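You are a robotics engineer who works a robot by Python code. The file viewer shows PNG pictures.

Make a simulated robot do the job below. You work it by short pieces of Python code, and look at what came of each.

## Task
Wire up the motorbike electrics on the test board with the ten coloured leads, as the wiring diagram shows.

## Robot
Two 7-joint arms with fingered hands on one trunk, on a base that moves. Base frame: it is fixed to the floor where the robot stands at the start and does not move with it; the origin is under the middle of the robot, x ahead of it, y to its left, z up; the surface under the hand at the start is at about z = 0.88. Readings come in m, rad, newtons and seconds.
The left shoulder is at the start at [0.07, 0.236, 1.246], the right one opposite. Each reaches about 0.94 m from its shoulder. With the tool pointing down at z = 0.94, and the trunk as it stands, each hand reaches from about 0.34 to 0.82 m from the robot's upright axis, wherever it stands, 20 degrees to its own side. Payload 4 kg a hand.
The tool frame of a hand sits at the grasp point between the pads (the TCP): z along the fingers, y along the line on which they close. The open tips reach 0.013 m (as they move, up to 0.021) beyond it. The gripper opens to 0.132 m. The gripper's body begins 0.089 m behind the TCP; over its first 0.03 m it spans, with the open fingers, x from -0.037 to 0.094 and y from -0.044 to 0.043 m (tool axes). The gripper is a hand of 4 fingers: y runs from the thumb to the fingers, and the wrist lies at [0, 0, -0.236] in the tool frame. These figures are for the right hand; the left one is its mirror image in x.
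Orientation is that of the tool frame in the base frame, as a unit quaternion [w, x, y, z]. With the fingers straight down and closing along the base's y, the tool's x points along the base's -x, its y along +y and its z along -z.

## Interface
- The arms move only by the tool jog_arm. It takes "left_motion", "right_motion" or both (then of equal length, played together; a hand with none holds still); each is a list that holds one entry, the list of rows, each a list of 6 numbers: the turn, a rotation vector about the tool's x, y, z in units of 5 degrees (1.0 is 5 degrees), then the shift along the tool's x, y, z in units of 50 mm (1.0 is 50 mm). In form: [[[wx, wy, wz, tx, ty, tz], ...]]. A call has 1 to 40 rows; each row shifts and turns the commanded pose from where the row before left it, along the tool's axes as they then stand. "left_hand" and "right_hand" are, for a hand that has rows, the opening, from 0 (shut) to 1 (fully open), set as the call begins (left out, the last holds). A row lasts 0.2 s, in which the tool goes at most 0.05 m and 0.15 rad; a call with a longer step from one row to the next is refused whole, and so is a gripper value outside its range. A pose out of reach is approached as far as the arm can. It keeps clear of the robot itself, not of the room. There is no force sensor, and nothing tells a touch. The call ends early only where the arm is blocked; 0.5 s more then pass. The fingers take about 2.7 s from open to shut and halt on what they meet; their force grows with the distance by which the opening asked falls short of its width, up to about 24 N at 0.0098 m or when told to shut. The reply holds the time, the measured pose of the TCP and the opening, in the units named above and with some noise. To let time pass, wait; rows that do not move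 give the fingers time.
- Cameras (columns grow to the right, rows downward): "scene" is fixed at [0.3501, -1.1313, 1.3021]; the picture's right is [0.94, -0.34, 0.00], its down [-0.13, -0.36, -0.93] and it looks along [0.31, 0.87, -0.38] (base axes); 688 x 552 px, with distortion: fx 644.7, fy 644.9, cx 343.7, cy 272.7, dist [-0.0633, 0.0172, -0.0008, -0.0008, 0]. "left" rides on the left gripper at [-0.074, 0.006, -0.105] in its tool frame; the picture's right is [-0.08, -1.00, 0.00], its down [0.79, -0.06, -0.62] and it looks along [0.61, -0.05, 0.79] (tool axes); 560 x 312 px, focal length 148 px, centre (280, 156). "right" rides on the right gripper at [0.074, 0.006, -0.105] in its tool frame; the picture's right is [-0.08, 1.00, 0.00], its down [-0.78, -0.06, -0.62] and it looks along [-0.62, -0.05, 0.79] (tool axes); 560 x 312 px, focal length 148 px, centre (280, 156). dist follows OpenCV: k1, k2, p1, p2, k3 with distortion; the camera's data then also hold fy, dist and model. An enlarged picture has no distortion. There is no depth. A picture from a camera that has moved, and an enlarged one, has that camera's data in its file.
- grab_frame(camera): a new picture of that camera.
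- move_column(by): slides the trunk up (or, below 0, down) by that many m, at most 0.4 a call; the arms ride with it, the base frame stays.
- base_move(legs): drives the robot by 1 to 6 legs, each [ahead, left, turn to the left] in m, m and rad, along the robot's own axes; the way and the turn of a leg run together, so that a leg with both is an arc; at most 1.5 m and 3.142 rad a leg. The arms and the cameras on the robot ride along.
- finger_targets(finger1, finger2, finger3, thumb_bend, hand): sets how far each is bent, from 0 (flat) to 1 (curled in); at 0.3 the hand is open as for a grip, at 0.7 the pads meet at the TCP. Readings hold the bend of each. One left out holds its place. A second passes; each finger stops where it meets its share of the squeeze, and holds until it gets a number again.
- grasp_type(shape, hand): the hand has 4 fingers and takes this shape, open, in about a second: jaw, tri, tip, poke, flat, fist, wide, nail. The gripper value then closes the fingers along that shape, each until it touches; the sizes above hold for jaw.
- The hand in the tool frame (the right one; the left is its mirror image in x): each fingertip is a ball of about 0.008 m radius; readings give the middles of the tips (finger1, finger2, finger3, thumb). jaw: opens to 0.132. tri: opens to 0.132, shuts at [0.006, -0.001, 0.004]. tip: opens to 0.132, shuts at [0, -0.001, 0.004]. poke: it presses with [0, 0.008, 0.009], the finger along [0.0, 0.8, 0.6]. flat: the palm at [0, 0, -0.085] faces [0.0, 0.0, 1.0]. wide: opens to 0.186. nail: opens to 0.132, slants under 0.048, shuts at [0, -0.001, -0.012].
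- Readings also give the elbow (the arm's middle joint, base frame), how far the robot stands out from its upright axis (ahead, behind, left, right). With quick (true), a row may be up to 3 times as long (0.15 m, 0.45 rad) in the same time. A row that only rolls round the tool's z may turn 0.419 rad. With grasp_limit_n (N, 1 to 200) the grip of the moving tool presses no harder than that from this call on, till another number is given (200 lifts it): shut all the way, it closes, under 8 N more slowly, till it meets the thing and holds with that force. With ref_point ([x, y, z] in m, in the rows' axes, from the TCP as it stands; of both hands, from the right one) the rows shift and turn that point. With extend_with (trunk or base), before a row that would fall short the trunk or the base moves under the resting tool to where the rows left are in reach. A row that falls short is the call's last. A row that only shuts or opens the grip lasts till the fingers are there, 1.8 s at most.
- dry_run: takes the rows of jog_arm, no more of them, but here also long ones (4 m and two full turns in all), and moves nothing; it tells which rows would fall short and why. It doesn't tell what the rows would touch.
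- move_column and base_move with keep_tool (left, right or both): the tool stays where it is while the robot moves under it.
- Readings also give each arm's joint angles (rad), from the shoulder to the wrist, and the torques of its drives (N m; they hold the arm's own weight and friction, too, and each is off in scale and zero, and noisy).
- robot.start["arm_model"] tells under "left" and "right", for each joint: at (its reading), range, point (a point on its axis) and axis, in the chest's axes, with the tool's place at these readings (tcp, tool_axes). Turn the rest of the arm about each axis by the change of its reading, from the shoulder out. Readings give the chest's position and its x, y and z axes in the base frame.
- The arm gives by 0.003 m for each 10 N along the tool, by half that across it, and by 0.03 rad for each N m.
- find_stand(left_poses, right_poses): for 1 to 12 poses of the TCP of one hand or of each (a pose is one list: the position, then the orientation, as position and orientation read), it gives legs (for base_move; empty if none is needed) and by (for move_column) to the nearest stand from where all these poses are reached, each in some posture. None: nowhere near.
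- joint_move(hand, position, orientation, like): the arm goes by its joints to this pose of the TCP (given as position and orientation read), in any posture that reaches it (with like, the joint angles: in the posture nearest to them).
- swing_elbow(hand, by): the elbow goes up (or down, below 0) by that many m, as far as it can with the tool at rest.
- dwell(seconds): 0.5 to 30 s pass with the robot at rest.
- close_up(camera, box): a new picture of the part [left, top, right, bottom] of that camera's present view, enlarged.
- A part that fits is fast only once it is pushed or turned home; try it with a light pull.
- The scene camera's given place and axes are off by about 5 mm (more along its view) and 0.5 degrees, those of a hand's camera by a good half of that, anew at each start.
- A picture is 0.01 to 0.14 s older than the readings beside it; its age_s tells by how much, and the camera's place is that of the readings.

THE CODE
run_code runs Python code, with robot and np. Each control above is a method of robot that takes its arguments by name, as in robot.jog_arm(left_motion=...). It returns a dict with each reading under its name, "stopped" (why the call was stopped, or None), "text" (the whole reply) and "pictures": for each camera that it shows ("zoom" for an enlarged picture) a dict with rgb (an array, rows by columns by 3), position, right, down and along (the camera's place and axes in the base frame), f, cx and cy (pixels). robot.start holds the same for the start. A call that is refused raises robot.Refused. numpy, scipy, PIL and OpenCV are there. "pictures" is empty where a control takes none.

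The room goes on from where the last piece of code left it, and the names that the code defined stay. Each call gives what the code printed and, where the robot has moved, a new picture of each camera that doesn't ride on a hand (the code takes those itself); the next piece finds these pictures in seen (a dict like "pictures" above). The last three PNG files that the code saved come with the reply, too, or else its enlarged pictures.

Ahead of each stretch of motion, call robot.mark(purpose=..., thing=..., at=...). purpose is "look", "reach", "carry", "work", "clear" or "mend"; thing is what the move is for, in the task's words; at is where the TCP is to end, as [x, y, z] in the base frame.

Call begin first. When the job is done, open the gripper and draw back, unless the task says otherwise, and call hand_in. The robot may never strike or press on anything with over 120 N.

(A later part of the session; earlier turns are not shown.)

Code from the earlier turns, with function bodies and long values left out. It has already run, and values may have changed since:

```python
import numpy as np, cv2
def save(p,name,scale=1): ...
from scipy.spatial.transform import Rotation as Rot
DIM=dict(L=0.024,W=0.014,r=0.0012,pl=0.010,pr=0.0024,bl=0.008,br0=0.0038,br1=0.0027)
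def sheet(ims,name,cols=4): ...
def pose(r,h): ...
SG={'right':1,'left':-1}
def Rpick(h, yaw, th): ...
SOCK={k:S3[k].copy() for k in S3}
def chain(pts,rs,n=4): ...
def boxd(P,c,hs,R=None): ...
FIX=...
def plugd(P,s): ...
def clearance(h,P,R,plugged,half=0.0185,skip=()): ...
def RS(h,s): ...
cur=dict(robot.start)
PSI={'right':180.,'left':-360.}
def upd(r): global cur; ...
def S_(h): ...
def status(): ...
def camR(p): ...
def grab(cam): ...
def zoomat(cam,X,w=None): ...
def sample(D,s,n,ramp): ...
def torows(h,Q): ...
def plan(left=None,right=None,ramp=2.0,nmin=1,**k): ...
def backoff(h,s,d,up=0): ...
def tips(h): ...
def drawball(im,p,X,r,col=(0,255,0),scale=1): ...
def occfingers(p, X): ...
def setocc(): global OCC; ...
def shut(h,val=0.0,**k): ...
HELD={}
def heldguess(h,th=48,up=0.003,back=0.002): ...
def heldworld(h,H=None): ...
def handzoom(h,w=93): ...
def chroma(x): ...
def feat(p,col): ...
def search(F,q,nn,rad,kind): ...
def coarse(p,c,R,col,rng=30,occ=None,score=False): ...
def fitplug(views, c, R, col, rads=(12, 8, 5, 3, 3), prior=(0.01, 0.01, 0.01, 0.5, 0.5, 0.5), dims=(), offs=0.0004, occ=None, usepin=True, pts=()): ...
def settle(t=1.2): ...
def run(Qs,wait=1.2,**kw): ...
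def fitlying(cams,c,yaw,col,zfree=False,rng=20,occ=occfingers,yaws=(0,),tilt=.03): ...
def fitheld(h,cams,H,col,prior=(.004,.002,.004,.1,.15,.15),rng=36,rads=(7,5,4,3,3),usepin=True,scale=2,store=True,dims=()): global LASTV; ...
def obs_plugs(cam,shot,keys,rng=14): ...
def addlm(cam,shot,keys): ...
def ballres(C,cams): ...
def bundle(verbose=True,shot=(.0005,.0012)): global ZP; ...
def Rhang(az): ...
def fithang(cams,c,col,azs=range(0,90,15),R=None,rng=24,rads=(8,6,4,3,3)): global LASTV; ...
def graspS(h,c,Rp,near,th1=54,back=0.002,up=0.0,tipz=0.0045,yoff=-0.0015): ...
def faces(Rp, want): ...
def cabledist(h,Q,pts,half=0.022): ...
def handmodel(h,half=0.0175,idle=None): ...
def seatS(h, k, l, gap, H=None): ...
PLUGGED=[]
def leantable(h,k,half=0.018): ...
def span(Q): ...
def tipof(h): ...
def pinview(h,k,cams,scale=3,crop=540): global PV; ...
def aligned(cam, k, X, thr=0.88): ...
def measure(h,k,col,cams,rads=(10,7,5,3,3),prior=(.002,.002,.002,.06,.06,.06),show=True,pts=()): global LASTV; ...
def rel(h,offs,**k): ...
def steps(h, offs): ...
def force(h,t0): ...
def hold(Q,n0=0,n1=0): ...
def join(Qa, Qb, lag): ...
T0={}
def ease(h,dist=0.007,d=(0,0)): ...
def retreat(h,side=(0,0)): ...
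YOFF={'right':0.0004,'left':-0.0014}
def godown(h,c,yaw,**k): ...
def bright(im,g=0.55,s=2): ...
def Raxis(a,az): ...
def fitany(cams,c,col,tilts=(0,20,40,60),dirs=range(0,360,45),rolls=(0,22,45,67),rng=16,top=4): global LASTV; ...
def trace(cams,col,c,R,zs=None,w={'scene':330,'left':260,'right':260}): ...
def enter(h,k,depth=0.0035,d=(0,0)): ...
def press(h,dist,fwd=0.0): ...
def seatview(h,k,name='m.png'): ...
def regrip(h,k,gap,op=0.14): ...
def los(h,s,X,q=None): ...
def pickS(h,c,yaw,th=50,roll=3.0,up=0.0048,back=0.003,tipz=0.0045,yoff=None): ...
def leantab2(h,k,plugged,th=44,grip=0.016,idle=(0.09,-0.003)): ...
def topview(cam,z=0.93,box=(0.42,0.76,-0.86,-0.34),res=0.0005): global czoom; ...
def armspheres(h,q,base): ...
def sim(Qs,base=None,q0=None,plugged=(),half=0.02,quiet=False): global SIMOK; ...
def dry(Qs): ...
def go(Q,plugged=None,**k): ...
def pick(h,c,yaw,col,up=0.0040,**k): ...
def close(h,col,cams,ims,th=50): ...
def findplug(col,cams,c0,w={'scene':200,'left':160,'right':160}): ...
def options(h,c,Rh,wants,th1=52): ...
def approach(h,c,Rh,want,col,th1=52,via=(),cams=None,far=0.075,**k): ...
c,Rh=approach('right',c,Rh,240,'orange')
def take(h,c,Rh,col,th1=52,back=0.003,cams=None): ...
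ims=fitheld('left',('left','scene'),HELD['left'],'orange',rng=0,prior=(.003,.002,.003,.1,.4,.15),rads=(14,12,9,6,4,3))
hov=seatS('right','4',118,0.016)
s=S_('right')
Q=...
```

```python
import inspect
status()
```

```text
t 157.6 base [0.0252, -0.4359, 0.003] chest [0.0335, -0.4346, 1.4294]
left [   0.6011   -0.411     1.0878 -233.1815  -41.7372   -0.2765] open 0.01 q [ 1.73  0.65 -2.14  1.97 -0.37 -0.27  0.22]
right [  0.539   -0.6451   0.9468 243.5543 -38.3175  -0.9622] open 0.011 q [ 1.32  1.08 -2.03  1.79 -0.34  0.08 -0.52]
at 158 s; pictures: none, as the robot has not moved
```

```python
ims=measure('right','4','orange',('right','scene','left'),rads=(10,7,5,3,3),prior=(.002,.002,.002,.06,.1,.06))
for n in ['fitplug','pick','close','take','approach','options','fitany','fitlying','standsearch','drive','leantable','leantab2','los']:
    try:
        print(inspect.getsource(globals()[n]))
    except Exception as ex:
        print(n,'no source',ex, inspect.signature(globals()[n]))
```

```text
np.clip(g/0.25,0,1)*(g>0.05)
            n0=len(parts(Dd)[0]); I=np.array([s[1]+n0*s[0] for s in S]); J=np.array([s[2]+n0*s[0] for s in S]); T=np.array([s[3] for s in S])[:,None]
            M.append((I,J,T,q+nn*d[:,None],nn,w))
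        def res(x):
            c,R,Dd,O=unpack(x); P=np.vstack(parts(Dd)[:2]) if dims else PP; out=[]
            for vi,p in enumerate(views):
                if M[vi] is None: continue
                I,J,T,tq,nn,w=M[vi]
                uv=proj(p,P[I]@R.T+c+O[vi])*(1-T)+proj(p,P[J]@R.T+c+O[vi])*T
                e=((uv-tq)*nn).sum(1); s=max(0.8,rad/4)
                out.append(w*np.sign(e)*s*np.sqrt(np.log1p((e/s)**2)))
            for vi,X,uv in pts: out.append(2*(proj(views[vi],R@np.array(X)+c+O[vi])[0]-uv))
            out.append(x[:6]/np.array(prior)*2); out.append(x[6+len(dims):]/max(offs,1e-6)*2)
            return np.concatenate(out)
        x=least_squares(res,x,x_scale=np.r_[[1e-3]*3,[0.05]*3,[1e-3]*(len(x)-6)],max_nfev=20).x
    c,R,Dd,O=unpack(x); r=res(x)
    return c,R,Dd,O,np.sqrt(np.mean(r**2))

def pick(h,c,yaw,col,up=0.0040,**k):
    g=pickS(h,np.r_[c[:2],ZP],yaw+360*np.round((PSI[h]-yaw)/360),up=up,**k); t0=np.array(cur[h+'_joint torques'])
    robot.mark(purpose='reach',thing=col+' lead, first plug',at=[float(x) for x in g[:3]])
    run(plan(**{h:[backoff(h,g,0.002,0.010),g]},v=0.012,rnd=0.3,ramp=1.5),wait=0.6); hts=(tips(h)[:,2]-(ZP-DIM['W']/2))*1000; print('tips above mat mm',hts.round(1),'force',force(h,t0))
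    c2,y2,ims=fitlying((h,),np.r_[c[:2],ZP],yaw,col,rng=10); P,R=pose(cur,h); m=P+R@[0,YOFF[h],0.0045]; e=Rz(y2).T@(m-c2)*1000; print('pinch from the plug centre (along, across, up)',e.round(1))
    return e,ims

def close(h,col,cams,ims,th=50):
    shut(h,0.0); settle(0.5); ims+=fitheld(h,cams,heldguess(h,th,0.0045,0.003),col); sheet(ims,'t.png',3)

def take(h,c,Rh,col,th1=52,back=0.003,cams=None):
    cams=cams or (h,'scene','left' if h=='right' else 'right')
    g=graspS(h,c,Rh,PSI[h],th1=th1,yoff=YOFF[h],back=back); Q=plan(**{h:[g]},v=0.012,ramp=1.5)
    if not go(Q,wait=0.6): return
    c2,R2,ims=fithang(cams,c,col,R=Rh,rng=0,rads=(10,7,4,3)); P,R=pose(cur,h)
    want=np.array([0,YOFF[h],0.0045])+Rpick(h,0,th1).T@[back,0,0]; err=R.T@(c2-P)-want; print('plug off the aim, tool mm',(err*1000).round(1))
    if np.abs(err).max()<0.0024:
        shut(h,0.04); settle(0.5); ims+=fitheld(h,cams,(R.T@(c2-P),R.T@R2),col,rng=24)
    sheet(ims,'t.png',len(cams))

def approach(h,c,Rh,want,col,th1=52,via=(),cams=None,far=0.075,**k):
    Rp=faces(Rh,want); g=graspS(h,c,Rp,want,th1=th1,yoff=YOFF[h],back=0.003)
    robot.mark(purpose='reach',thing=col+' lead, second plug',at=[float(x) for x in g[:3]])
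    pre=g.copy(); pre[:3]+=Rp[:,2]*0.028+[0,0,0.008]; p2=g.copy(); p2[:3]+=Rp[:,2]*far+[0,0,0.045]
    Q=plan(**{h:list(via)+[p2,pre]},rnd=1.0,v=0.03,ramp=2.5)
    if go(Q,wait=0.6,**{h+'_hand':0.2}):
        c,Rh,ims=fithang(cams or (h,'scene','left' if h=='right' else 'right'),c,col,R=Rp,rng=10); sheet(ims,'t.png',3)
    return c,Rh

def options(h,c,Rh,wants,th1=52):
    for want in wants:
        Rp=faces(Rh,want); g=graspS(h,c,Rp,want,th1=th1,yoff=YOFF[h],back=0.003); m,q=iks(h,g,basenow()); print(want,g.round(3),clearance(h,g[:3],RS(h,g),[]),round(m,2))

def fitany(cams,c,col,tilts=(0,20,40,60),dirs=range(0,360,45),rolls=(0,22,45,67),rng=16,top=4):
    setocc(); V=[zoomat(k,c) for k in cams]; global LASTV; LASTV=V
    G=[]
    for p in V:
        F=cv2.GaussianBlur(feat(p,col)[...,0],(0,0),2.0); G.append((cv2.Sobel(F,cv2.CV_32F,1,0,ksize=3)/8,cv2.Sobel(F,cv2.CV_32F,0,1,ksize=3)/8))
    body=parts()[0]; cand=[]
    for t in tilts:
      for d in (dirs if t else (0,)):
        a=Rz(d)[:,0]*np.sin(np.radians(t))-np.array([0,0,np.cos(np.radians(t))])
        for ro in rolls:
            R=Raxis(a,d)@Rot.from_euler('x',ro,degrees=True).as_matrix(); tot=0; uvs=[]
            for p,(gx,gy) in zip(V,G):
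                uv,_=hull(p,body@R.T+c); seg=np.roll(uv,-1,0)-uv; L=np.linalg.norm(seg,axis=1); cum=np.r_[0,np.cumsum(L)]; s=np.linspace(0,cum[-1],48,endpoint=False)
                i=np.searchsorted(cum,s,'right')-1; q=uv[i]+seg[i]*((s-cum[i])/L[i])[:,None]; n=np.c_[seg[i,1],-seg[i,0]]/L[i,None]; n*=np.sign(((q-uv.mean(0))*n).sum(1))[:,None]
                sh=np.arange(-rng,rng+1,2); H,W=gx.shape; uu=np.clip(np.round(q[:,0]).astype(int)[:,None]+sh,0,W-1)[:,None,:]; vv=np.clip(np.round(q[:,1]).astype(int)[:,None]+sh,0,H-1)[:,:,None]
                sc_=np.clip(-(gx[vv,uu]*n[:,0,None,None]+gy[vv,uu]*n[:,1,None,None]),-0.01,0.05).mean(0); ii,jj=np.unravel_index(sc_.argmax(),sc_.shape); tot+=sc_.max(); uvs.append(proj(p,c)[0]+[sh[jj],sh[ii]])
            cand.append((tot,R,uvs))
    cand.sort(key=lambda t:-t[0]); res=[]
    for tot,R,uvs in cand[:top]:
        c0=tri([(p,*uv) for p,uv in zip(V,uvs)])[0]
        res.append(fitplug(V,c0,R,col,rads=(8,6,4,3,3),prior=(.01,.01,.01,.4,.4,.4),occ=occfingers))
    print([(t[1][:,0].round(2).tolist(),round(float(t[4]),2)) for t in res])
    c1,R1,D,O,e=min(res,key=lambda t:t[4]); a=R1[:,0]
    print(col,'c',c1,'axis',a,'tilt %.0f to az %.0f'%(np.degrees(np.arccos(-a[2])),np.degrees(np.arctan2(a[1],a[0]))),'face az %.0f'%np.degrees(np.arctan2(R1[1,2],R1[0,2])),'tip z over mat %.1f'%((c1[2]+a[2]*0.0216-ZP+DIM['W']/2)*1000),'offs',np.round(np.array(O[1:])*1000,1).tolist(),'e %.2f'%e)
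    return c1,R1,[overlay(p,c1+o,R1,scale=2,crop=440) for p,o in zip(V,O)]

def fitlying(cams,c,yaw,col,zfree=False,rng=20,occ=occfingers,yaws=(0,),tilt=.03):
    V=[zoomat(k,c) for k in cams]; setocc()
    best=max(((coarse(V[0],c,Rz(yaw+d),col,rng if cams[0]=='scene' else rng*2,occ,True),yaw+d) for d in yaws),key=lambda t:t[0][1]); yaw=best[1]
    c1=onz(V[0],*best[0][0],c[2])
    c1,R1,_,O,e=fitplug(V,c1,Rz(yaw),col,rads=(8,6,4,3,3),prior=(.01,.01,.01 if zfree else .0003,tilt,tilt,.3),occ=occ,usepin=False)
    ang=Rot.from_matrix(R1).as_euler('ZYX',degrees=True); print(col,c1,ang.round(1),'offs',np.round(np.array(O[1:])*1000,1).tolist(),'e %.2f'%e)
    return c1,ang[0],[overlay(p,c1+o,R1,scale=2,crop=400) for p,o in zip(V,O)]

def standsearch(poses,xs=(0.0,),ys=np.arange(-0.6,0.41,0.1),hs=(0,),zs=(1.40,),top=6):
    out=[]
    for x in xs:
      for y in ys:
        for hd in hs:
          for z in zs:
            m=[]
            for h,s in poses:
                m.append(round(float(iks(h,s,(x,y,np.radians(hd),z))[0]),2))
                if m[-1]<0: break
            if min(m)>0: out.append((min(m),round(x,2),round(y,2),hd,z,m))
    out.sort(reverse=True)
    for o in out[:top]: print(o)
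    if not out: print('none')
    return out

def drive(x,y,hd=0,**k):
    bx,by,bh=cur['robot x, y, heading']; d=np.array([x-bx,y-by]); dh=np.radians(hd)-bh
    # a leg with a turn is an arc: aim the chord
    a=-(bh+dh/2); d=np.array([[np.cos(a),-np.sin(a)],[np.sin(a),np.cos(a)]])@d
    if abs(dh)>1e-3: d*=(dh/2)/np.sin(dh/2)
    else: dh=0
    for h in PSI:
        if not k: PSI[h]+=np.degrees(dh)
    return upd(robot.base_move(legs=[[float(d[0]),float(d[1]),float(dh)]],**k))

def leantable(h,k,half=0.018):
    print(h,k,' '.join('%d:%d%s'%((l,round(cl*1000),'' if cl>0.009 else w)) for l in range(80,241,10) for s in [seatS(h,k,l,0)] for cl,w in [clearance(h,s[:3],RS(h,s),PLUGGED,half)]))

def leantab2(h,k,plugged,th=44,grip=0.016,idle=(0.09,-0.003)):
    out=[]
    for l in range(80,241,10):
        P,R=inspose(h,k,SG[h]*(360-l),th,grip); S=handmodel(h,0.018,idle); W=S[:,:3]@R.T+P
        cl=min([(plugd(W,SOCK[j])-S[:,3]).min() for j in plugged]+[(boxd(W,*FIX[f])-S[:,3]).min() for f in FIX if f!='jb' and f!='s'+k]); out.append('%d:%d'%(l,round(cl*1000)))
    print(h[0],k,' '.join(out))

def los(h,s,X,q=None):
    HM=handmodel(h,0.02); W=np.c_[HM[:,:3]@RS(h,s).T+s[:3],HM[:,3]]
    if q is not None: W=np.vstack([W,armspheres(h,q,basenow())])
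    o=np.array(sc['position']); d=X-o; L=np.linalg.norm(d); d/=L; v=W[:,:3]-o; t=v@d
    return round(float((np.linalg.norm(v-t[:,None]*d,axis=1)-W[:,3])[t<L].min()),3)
at 158 s; pictures: m.png
```

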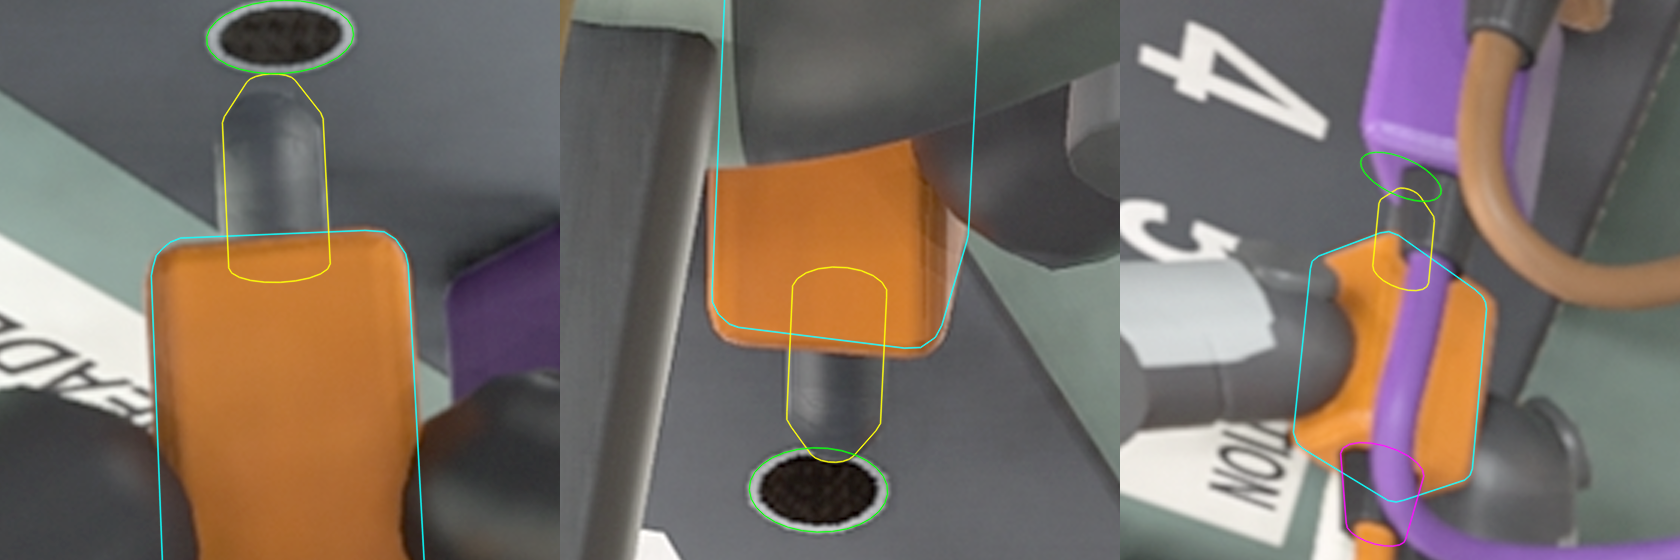

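```python
h='right'; c1,R1=heldworld(h); print((tipof(h)-SOCK['4'])*1000, R1[:,0], HELD[h][0]*1000); a=HELD[h][1][:,0]; print(np.degrees(np.arctan2(a[2],a[0]*SG[h])),np.degrees(np.arcsin(a[1])))
print(seatS(h,'4',118,0.0108), S_(h)); print(DIM)
```

```text
[0.9136 0.3852 2.1609] [-0.0528 -0.0714 -0.9961] [-1.072  -0.1702  8.5363]
46.672170261042226 0.18516834293822768
[  0.5368  -0.6476   0.9452 246.3674 -43.3275   0.2545] [  0.539   -0.6451   0.9468 243.5543 -38.3175  -0.9622]
{'L': 0.0235, 'W': 0.0127, 'r': 0.0018, 'pl': 0.0098, 'pr': 0.0026, 'bl': 0.008, 'br0': 0.0038, 'br1': 0.0027}
at 158 s; pictures: none, as the robot has not moved
```

```python
def setpitch(h,pitch):
    ct,Rp=HELD[h]; tip=ct+Rp[:,0]*(DIM['L']/2+DIM['pl']); a=Rp[:,0]; p0=np.degrees(np.arctan2(a[2],a[0]*SG[h]))
    for sgn in (1,-1):
        Rn=Rot.from_euler('y',sgn*(pitch-p0),degrees=True).as_matrix()@Rp; a=Rn[:,0]
        if abs(np.degrees(np.arctan2(a[2],a[0]*SG[h]))-pitch)<0.2: break
    HELD[h]=(tip-Rn[:,0]*(DIM['L']/2+DIM['pl']),Rn)
setpitch('right',49.8); print((tipof('right')-SOCK['4'])*1000, heldworld('right')[1][:,0])
enter('right','4')
ims=measure('right','4','orange',('right','scene','left'),rads=(7,5,3,3),prior=(.002,.002,.002,.04,.04,.04))
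```

```text
[0.9136 0.3852 2.1609] [-0.0291 -0.0224 -0.9993]
right at [  0.5366  -0.6462   0.9447 244.3777 -40.1627   0.0665] err mm [-0.7 -0.   3.7] deg [ 0.05  0.04 -0.18] settled [-1.3 -0.1  2.1] open 0.011 t 158.6
force [-3.9 -1.6  3.6]
right 4 tip-hole mm [ 0.7  1.3 -1.8] axis [-0.005 -0.012 -1.   ] gap 8.0 | in tool [-0.5 -0.9 10.6] pitch 49.1 side 0.0 e 0.54
at 159 s; pictures: scene, m.png
```

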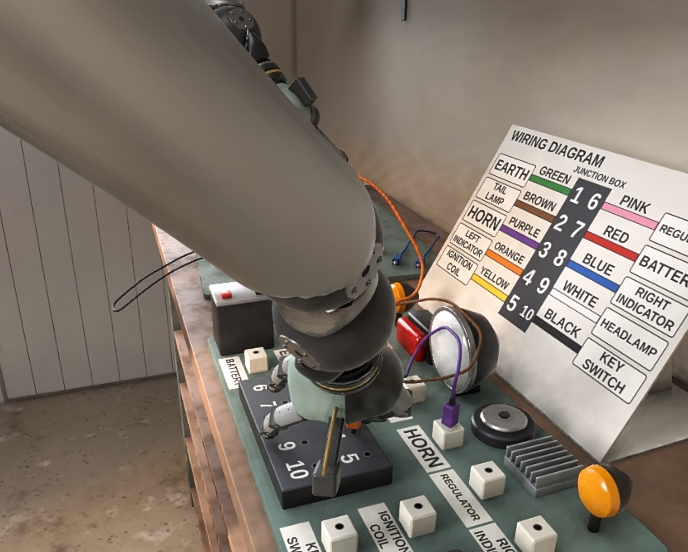

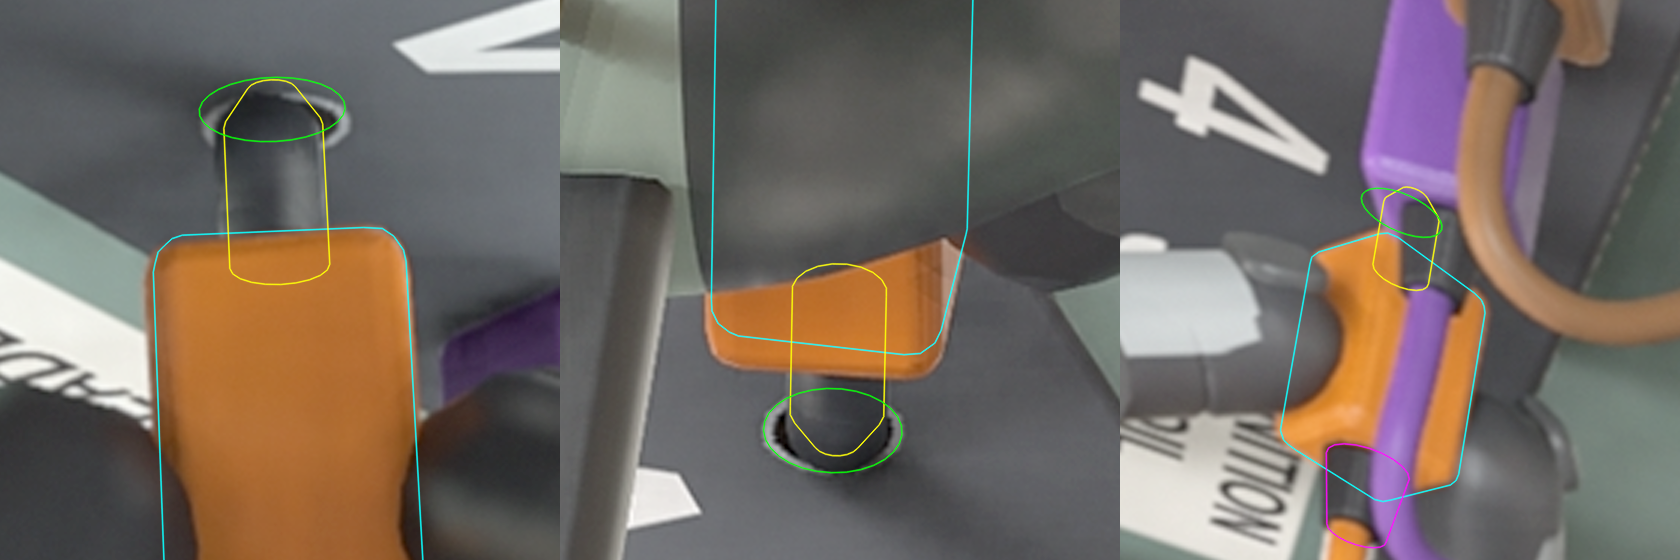

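```python
status()
press('right',0.0125,0.0); seatview('right','4')
```

```text
t 158.6 base [0.0252, -0.4359, 0.003] chest [0.0336, -0.4346, 1.4294]
left [   0.6014   -0.4108    1.0877 -233.162   -41.7374   -0.2691] open 0.01 q [ 1.73  0.65 -2.14  1.97 -0.37 -0.27  0.22]
right [  0.5366  -0.6462   0.9447 244.3777 -40.1627   0.0665] open 0.011 q [ 1.29  1.09 -2.03  1.78 -0.29  0.09 -0.55]
right at [  0.5387  -0.645    0.9392 243.6826 -40.5323  -1.0378] err mm [2.1 1.1 7. ] deg [-0.7  -0.37 -1.1 ] settled [-0.4  1.1  0.5] open 0.0114 t 160.2
force [  0.5   3.1 -19.3] dz -5.5
at 160 s; pictures: scene, m.png
```

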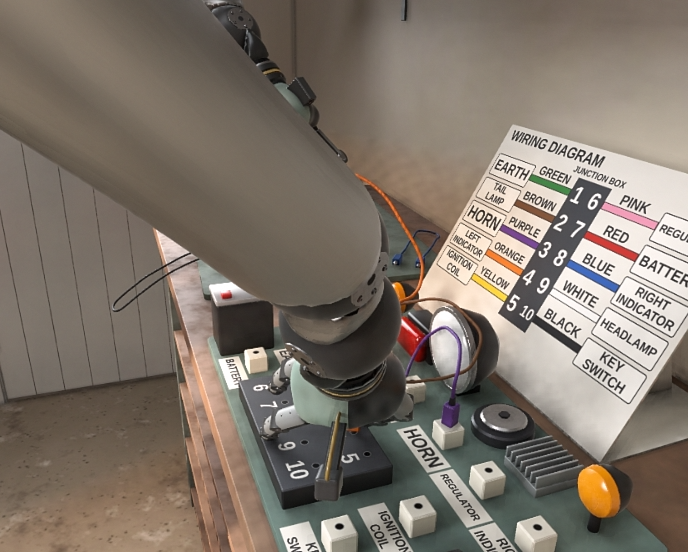

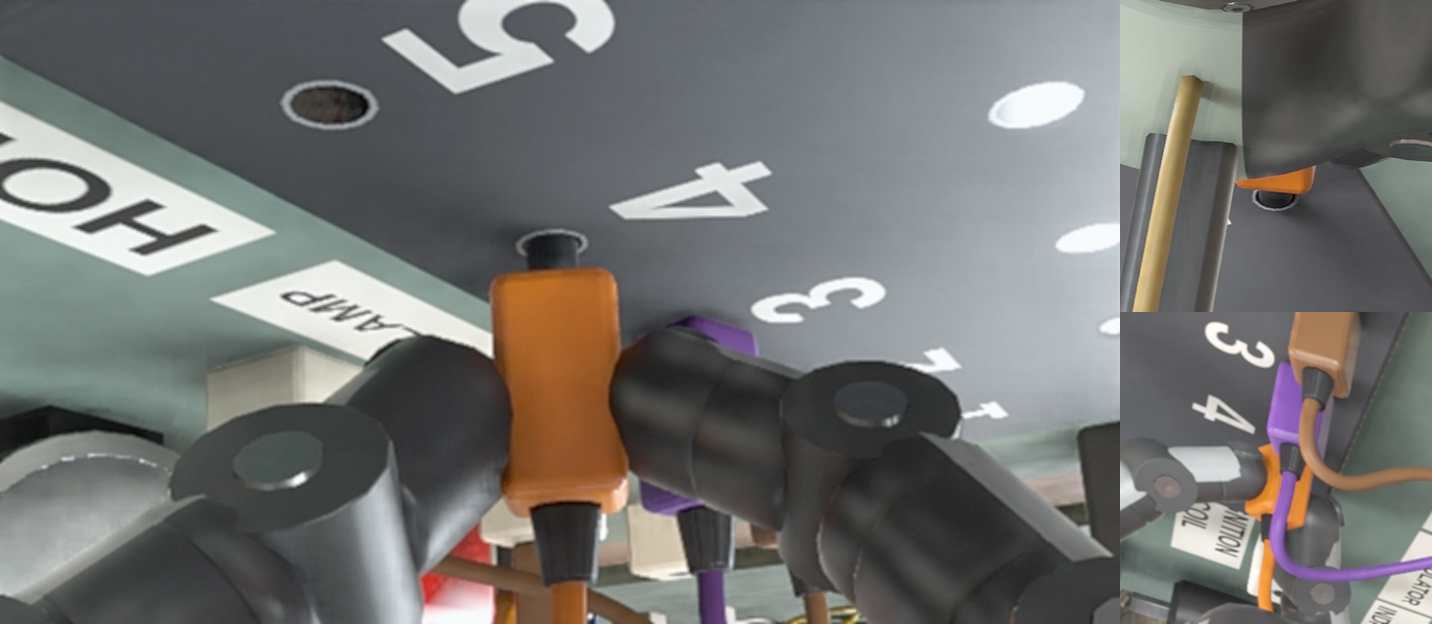

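```python
ims=measure('right','4','orange',('right','left'),rads=(14,10,7,5,3,3),prior=(.004,.004,.004,.1,.15,.1))
print(force('right',T0['right'])); print(tips('right').round(4))
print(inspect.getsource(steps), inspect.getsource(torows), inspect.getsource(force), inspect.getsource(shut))
```

```text
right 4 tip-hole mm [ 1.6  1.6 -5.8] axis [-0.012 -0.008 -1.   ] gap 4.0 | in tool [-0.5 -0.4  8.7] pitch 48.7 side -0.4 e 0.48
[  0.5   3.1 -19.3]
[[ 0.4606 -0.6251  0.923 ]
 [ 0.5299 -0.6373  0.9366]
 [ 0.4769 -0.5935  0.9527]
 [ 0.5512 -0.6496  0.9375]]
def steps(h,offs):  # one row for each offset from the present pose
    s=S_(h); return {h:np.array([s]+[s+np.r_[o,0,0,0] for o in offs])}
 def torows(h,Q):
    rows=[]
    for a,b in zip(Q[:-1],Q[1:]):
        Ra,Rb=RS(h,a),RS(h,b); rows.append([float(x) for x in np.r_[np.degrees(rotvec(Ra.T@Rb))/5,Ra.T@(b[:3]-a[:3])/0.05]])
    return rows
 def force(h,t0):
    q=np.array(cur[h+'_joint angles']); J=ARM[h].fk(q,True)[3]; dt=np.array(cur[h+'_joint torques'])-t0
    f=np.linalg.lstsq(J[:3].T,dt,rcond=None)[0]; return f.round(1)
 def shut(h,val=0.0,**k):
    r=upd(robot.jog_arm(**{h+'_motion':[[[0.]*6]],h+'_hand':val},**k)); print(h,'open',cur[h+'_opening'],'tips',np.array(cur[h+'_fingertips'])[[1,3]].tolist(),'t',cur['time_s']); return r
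at 160 s; pictures: m.png
```

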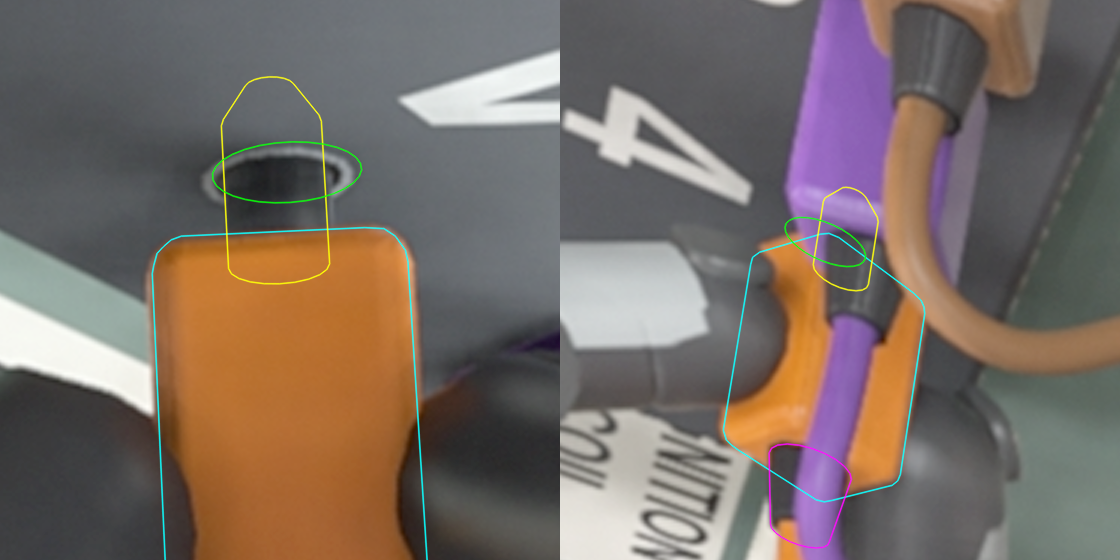

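```python
print(FIX['jb']); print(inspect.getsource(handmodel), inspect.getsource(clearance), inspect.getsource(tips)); print(np.array(cur['right_fingertips'])); print({k:v for k,v in cur.items() if 'bend' in k or 'finger' in k})
p=zoomat('scene',np.array([0.4606,-0.6251,0.92]),60); p2=zoomat('left',np.array([0.4606,-0.6251,0.92]))
sheet([bright(p['rgb'],0.8,1),bright(p2['rgb'],0.8,1)],'m.png',2)
```

```text
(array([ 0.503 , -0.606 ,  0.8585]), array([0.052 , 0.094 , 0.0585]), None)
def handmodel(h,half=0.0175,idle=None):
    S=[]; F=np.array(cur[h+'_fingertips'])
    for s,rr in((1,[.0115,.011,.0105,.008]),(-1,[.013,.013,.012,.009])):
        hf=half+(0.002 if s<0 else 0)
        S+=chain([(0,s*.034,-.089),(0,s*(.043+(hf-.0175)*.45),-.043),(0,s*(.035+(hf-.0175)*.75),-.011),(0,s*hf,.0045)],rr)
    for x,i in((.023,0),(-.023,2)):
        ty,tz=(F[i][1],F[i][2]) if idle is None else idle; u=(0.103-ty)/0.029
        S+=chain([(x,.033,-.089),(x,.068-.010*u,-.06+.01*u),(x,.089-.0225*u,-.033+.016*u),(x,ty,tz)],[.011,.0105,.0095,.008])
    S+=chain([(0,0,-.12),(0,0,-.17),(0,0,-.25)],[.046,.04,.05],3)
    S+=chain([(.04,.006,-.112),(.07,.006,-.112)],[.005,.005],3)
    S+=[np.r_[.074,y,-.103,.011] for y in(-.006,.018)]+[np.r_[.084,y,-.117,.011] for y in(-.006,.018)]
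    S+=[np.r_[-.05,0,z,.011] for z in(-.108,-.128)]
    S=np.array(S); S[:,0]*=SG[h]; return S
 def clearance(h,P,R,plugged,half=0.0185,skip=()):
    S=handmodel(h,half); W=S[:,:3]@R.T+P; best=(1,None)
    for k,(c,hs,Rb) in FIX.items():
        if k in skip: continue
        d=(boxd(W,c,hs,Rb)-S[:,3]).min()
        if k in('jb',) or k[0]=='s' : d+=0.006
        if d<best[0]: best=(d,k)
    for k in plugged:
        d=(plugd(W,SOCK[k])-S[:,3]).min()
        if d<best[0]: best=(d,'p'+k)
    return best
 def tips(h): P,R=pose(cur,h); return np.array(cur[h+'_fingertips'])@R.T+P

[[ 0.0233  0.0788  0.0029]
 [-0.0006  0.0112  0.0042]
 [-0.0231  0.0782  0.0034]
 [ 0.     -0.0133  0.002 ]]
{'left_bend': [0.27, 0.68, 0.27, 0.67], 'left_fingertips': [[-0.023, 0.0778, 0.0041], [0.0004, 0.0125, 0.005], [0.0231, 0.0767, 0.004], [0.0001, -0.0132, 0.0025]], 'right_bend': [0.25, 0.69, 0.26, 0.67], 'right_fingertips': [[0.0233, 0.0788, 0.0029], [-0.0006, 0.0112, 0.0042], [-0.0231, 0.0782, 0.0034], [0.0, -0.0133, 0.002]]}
at 160 s; pictures: m.png
```

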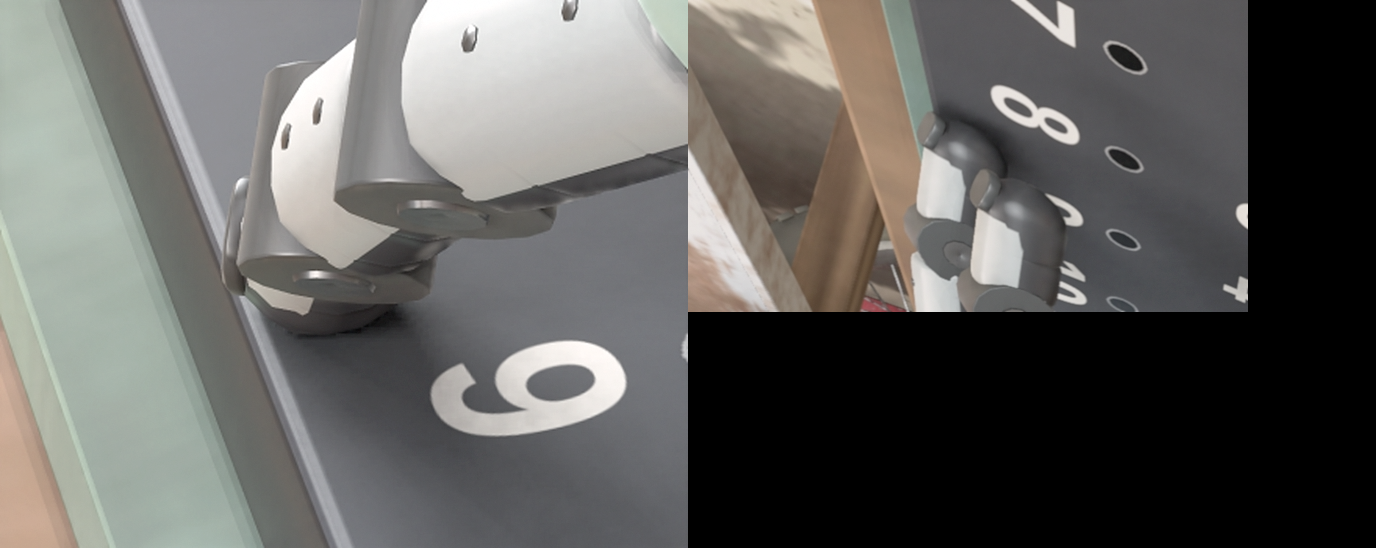

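```python
robot.mark(purpose='mend',thing='orange plug in socket 4',at=[0.539,-0.645,0.935])
r=upd(robot.finger_targets(finger1=0.05,hand='right')); settle(0.3)
print(r.get('stopped'),cur['right_bend'],cur['right_fingertips'],cur['right_opening']); print(S_('right'),force('right',T0['right'])); print(tips('right').round(4))
seatview('right','4')
```

```text
None [0.03, 0.69, 0.26, 0.67] [[0.0233, 0.1018, -0.0103], [-0.0006, 0.0112, 0.0042], [-0.0231, 0.0782, 0.0034], [0.0, -0.0133, 0.002]] 0.1016
[  0.5373  -0.646    0.9346 244.3774 -40.5533   0.2147] [-2.5 -1.4 -5.3]
[[ 0.435  -0.6237  0.927 ]
 [ 0.5286 -0.6383  0.9318]
 [ 0.4754 -0.5942  0.9469]
 [ 0.5499 -0.6506  0.9332]]
at 161 s; pictures: scene, m.png
```

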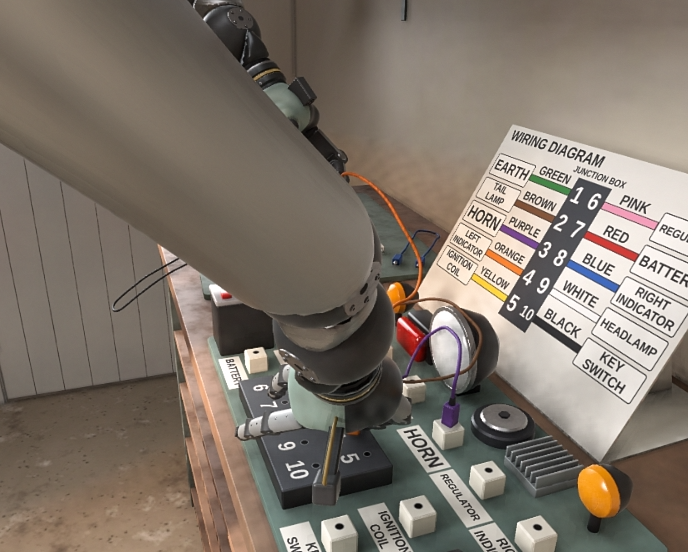

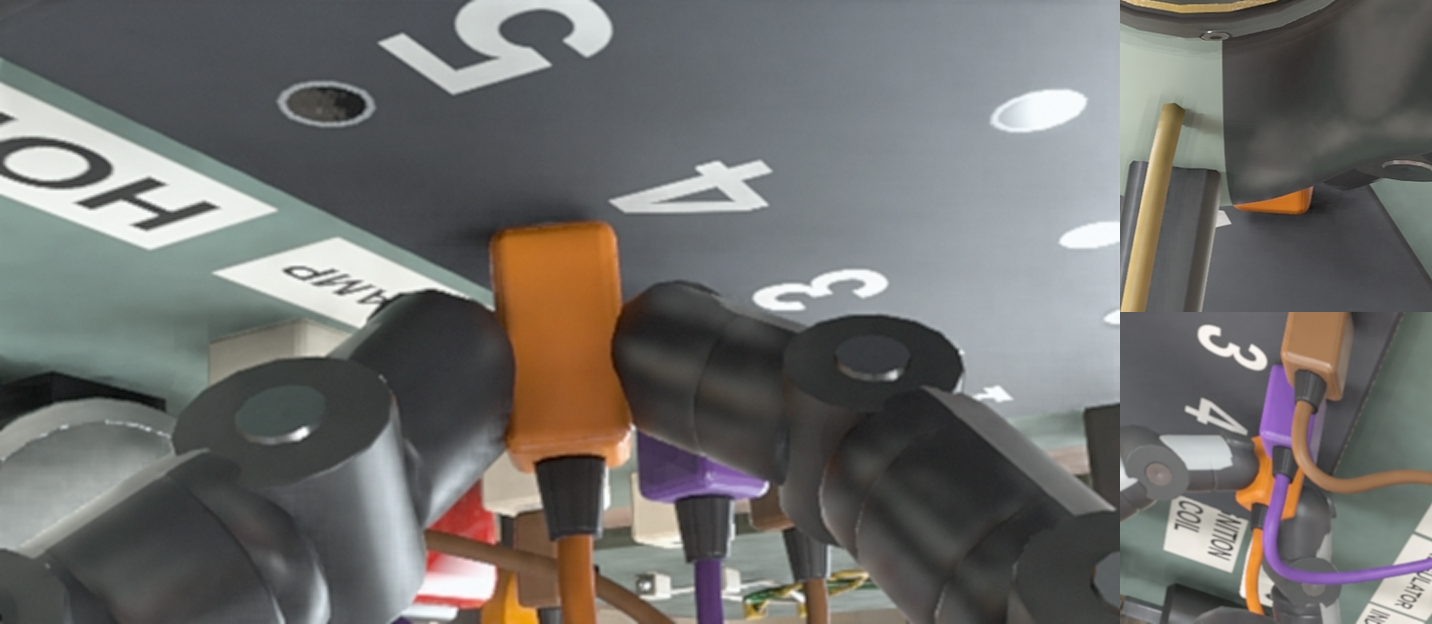

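```python
robot.mark(purpose='work',thing='orange plug into socket 4',at=[0.537,-0.646,0.934])
press('right',0.0035,0.0); ease('right',0.0068); seatview('right','4')
```

```text
right at [  0.5369  -0.6459   0.9339 244.3655 -40.665    0.2801] err mm [-0.4  0.1  2.7] deg [-0.01 -0.11  0.07] settled [-1.8 -0.9  1.3] open 0.1005 t 161.8
force [  0.5   1.2 -13.8] dz -0.8
right at [  0.5381  -0.646    0.9344 244.1694 -40.4012  -0.0903] err mm [ 1.2 -0.1 -6.3] deg [-0.2   0.26 -0.37] settled [ 1.1 -0.6 -0. ] open 0.1008 t 162.4
force [-3.6 -3.   2.4] dz 0.5
at 162 s; pictures: scene, m.png
```

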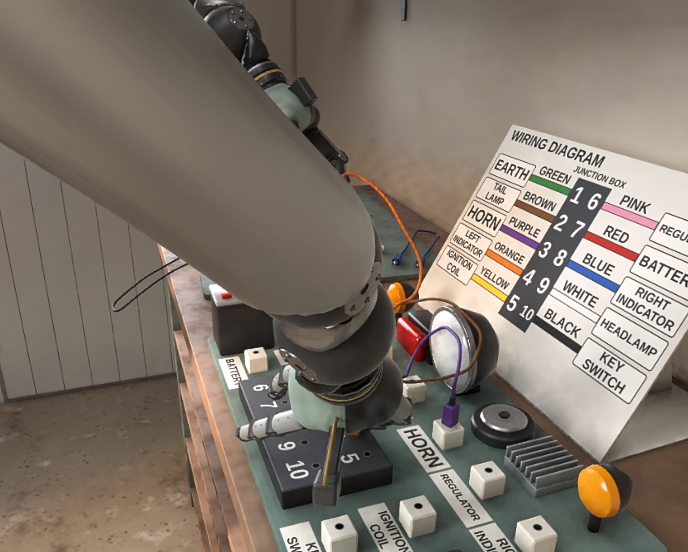

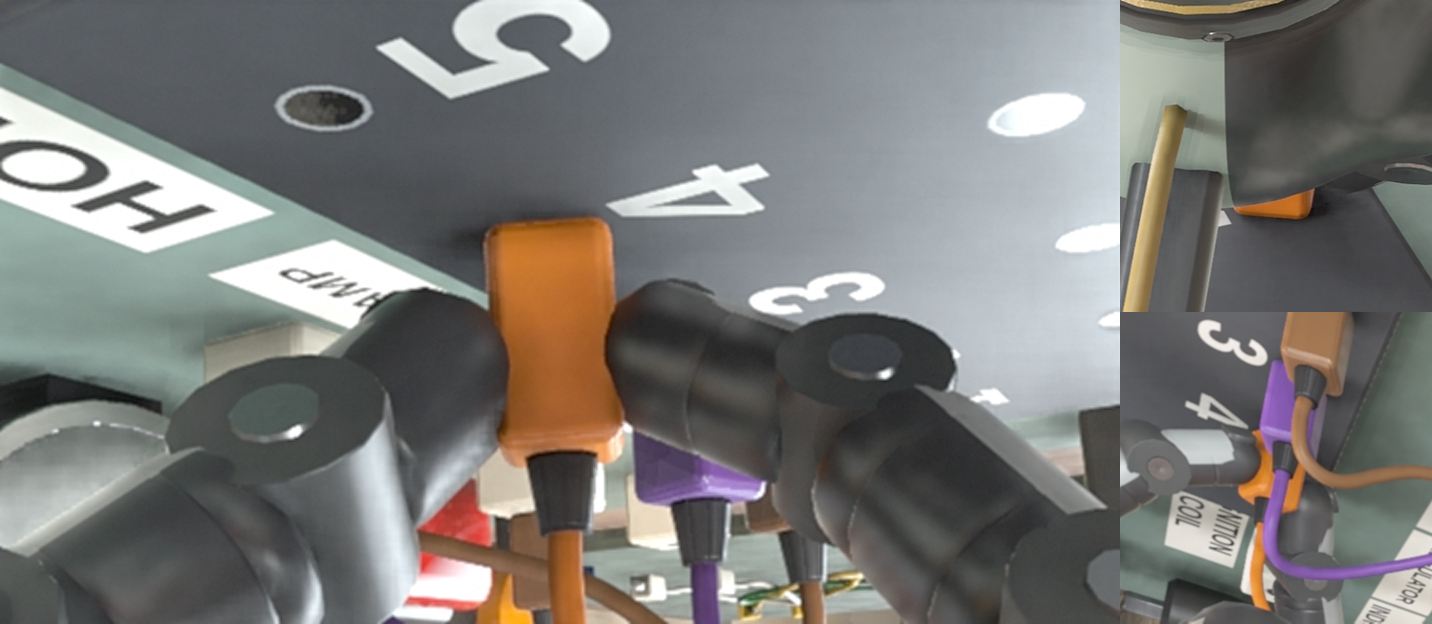

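```python
robot.mark(purpose='clear',thing='orange plug in socket 4',at=[0.60,-0.80,1.10])
r=upd(robot.finger_targets(finger2=0.635,thumb_bend=0.635,hand='right')); print(cur['right_bend'],cur['right_fingertips'])
PLUGGED.append('4')
ims=fitheld('left',('left','right'),HELD['left'],'orange'); sheet(ims,'t.png',3)
leantable('left','LIND')
print(FIX.keys())
for k in FIX: print(k,np.round(FIX[k][0],3),np.round(FIX[k][1],3))
```

```text
[0.05, 0.63, 0.26, 0.63] [[0.0219, 0.0991, -0.009], [0.0, 0.02, 0.0049], [-0.0231, 0.0782, 0.0034], [-0.0004, -0.0216, 0.0044]]
orange left c [ 0.6047 -0.4188  1.0804] axis [ 0.007   0.0603 -0.9982] | in tool mm [ 0.5 -1.4 12. ] pitch 45.8 side -2.3 offs [[0.2, -0.1, -0.0]] e 0.48 []
left LIND 80:-15li 90:-10li 100:-5li 110:2li 120:9li 130:3sEARTH 140:4sEARTH 150:-8bat 160:-26bat 170:-24bat 180:-17bat 190:-11pTAIL 200:-16pTAIL 210:-12pTAIL 220:-10tail 230:-21tail 240:-16tail
dict_keys(['bench', 'board', 'jb', 'bat', 'stud', 'head', 'tail', 'li', 'ri', 'horn', 'reg', 'coil', 'key', 'diag', 'sEARTH', 'sTAIL', 'sHEAD', 'sLIND', 'sHORN', 'sCOIL', 'sREG', 'sRIND', 'sBAT', 'sKEY', 'mat', 'shelf', 'wall'])
bench [ 0.692 -0.26   0.79 ] [0.277 0.63  0.091]
board [ 0.586 -0.605  0.848] [0.151 0.255 0.048]
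jb [ 0.503 -0.606  0.858] [0.052 0.094 0.058]
bat [ 0.482 -0.387  0.888] [0.034 0.024 0.087]
stud [ 0.552 -0.392  0.86 ] [0.005 0.005 0.06 ]
head [ 0.704 -0.577  0.899] [0.031 0.05  0.098]
tail [ 0.695 -0.487  0.868] [0.025 0.028 0.068]
li [ 0.696 -0.408  0.884] [0.024 0.022 0.084]
ri [ 0.696 -0.812  0.884] [0.024 0.022 0.084]
horn [ 0.7   -0.662  0.856] [0.035 0.035 0.056]
reg [ 0.698 -0.738  0.861] [0.031 0.028 0.061]
coil [ 0.555 -0.822  0.865] [0.035 0.017 0.065]
key [ 0.485 -0.82   0.868] [0.02  0.02  0.068]
diag [ 0.827 -0.53   1.015] [0.006 0.225 0.155]
sEARTH [ 0.554 -0.456  0.858] [0.011 0.011 0.058]
sTAIL [ 0.634 -0.486  0.858] [0.011 0.011 0.058]
sHEAD [ 0.634 -0.576  0.858] [0.011 0.011 0.058]
sLIND [ 0.634 -0.406  0.858] [0.011 0.011 0.058]
sHORN [ 0.634 -0.661  0.858] [0.011 0.011 0.058]
sCOIL [ 0.554 -0.756  0.858] [0.011 0.011 0.058]
sREG [ 0.634 -0.736  0.858] [0.011 0.011 0.058]
sRIND [ 0.634 -0.811  0.858] [0.011 0.011 0.058]
sBAT [ 0.484 -0.456  0.858] [0.011 0.011 0.058]
sKEY [ 0.484 -0.756  0.858] [0.011 0.011 0.058]
mat [0.68  0.028 0.85 ] [0.207 0.25  0.04 ]
shelf [ 0.888 -0.253  1.606] [0.112 0.668 0.194]
wall [1.092 0.1   1.   ] [0.107 1.1   1.   ]
at 164 s; pictures: scene, t.png
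```

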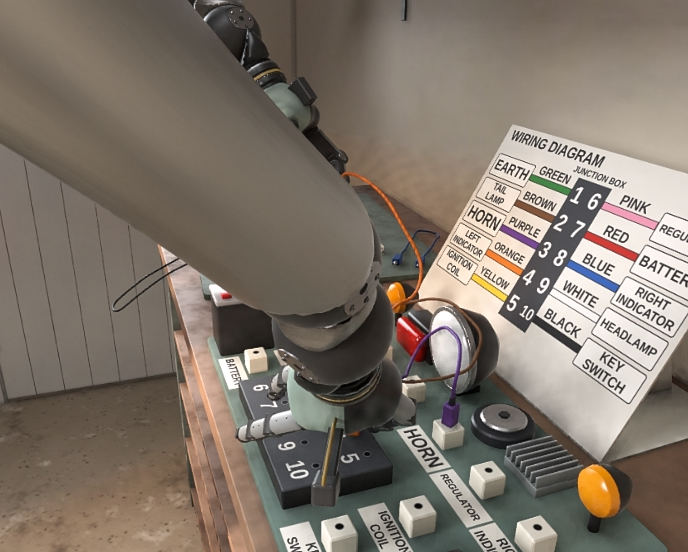

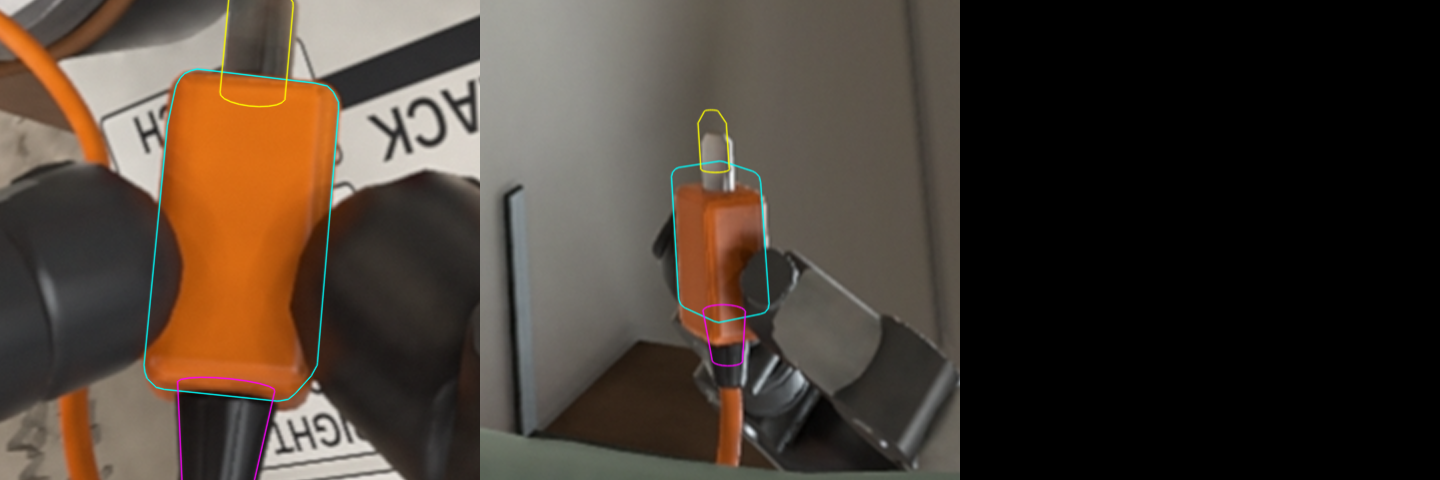

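```python
ims=fitheld('left',('left',),(np.array([0.0003,0.0001,0.0094]),HELD['left'][1]),'orange')
def idlepos(b): # tip y,z of an idle finger at bend b
    return (np.interp(b,[0.03,0.15,0.26,0.3],[0.1018,0.0905,0.078,0.074]),np.interp(b,[0.03,0.15,0.26,0.3],[-0.0103,-0.003,0.0034,0.005]))
def hparts(h,half=0.0125,b1=0.26,b3=0.26):
    A=handmodel(h,half,idlepos(b1)); B=handmodel(h,half,idlepos(b3))
    n=len(chain([(0,0,0)]*4,[.01]*4))
    return {'f2':A[:n],'th':A[n:2*n],'f1':A[2*n:3*n],'f3':B[3*n:4*n],'body':A[4*n:]}
def cltab(h,k,l,gap=0.0,H=None,plugged=None,**kw):
    s=seatS(h,k,l,gap,H); R=RS(h,s); out={}
    for nm,S in hparts(h,**kw).items():
        W=S[:,:3]@R.T+s[:3]
        d=[((boxd(W,*FIX[f])-S[:,3]).min(),f) for f in FIX]+[((plugd(W,SOCK[j])-S[:,3]).min(),'p'+j) for j in (PLUGGED if plugged is None else plugged) if j!=k]
        out[nm]=min(d)
    return out
def leanfull(h,k,ls,**kw):
    for l in ls: print(h,k,l,' '.join('%s %d%s'%(nm,round(d*1000),f) for nm,(d,f) in cltab(h,k,l,**kw).items()))
leanfull('left','LIND',range(105,150,5)); print(); leanfull('left','LIND',range(105,150,5),b1=0.03,half=0.019); print(); leanfull('right','4',[118])
```

```text
orange left c [ 0.6028 -0.4165  1.0817] axis [ 0.0165  0.0484 -0.9987] | in tool mm [-0.9 -1.4  9.1] pitch 46.6 side -2.3 offs [] e 0.35 []
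left LIND 105 f2 9sLIND th -2li f1 -2stud f3 29sEARTH body 57li
left LIND 110 f2 9sLIND th 0li f1 2stud f3 28sEARTH body 60li
left LIND 115 f2 9sLIND th 2li f1 7stud f3 28sEARTH body 60bat
left LIND 120 f2 9sLIND th 5li f1 11stud f3 28sEARTH body 53bat
left LIND 125 f2 9sLIND th 6sLIND f1 5sEARTH f3 30sEARTH body 46bat
left LIND 130 f2 8sLIND th 6sLIND f1 -1sEARTH f3 31sEARTH body 40bat
left LIND 135 f2 8sLIND th 6sLIND f1 -4sEARTH f3 34sEARTH body 31bat
left LIND 140 f2 8sLIND th 6sLIND f1 -3sEARTH f3 29pTAIL body 20bat
left LIND 145 f2 8sLIND th 6sLIND f1 -1sEARTH f3 23pTAIL body 9bat

left LIND 105 f2 11sLIND th -7li f1 3bat f3 29sEARTH body 57li
left LIND 110 f2 11sLIND th -4li f1 3bat f3 28sEARTH body 60li
left LIND 115 f2 11sLIND th -1li f1 6bat f3 28sEARTH body 60bat
left LIND 120 f2 10sLIND th 3li f1 9bat f3 28sEARTH body 53bat
left LIND 125 f2 10sLIND th 6li f1 11bat f3 30sEARTH body 46bat
left LIND 130 f2 10sLIND th 7sLIND f1 9sEARTH f3 31sEARTH body 40bat
left LIND 135 f2 9sLIND th 7sLIND f1 7sEARTH f3 34sEARTH body 31bat
left LIND 140 f2 9sLIND th 7sLIND f1 7sEARTH f3 29pTAIL body 20bat
left LIND 145 f2 9sLIND th 8sLIND f1 8sEARTH f3 23pTAIL body 9bat

right 4 118 f2 7jb th 6jb f1 -7jb f3 23jb body 28key
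at 164 s; pictures: 1267_zoom.png
```

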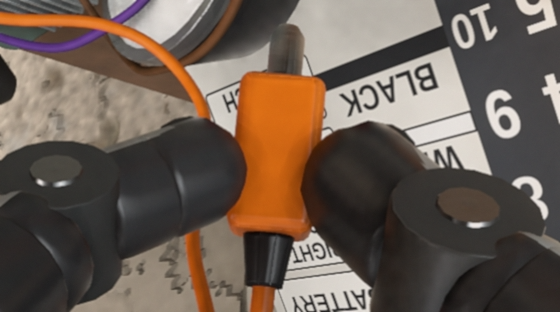

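```python
Qr=plan(right=retreat('right')[:2]+[np.array([0.56,-0.76,1.07,228,-35,0]),np.array([0.62,-0.82,1.12,215,-30,0])],rnd=1.0,v=0.03,ramp=2.5)
hv=seatS('left','LIND',123,0.017); print(hv)
Ql=plan(left=[hv+[0,0,0.045,0,0,0],hv],rnd=1.0,v=0.022,ramp=2.5)
Q=join(Qr,Ql,2); print({h:len(Q[h]) for h in Q})
robot.mark(purpose='carry',thing='orange plug to LEFT INDICATOR socket',at=[float(x) for x in hv[:3]])
if go(Q,right_hand=None) if False else go(Q):
    ims=measure('left','LIND','orange',('left','scene','right'),rads=(14,10,7,5,3,3),prior=(.002,.002,.002,.06,.1,.06))
```

```text
[   0.6305   -0.4012    0.9532 -236.105   -43.3231    3.186 ]
{'right': 13, 'left': 13}
left rows 12 joint margin min 0.48 end 0.80 | hand 0.004 li at 11 | arm 0.099 bat at 12 q [ 1.17  0.65 -1.77  1.54 -0.37 -0.08 -0.3 ]
right rows 12 joint margin min 0.48 end 0.48 | hand 0.004 p4 at 0 | arm 0.104 key at 0 q [ 1.43  1.29 -1.51  1.73 -0.99  0.05 -0.18]
arm-arm 0.181 at 4, end 0.312
dry ok
right at [  0.6192  -0.8195   1.1204 214.9353 -30.0673  -0.478 ] err mm [-0.8  0.5  0.4] deg [-0.06 -0.07 -0.48] settled [-0.4  0.4  1. ] open 0.1086 t 166.3
left at [   0.6325   -0.4015    0.9532 -235.9937  -43.5414    2.9686] err mm [ 2.  -0.3 -0.1] deg [ 0.11 -0.22 -0.22] settled [ 0.7  0.2 -1. ] open 0.01 t 166.3
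   left hole 0.98 [-0.4 -0.9  1.1]
   scene hole 0.97 [-0.  0.  0.]
   right hole 0.92 [-0.7 -0.6 -1.4]
left LIND tip-hole mm [ 2.3 -1.7  7.3] axis [-0.014 -0.009 -1.   ] gap 17.1 | in tool [ 0.2 -1.1 10. ] pitch 46.4 side -1.2 e 0.41
at 166 s; pictures: scene, m.png
```

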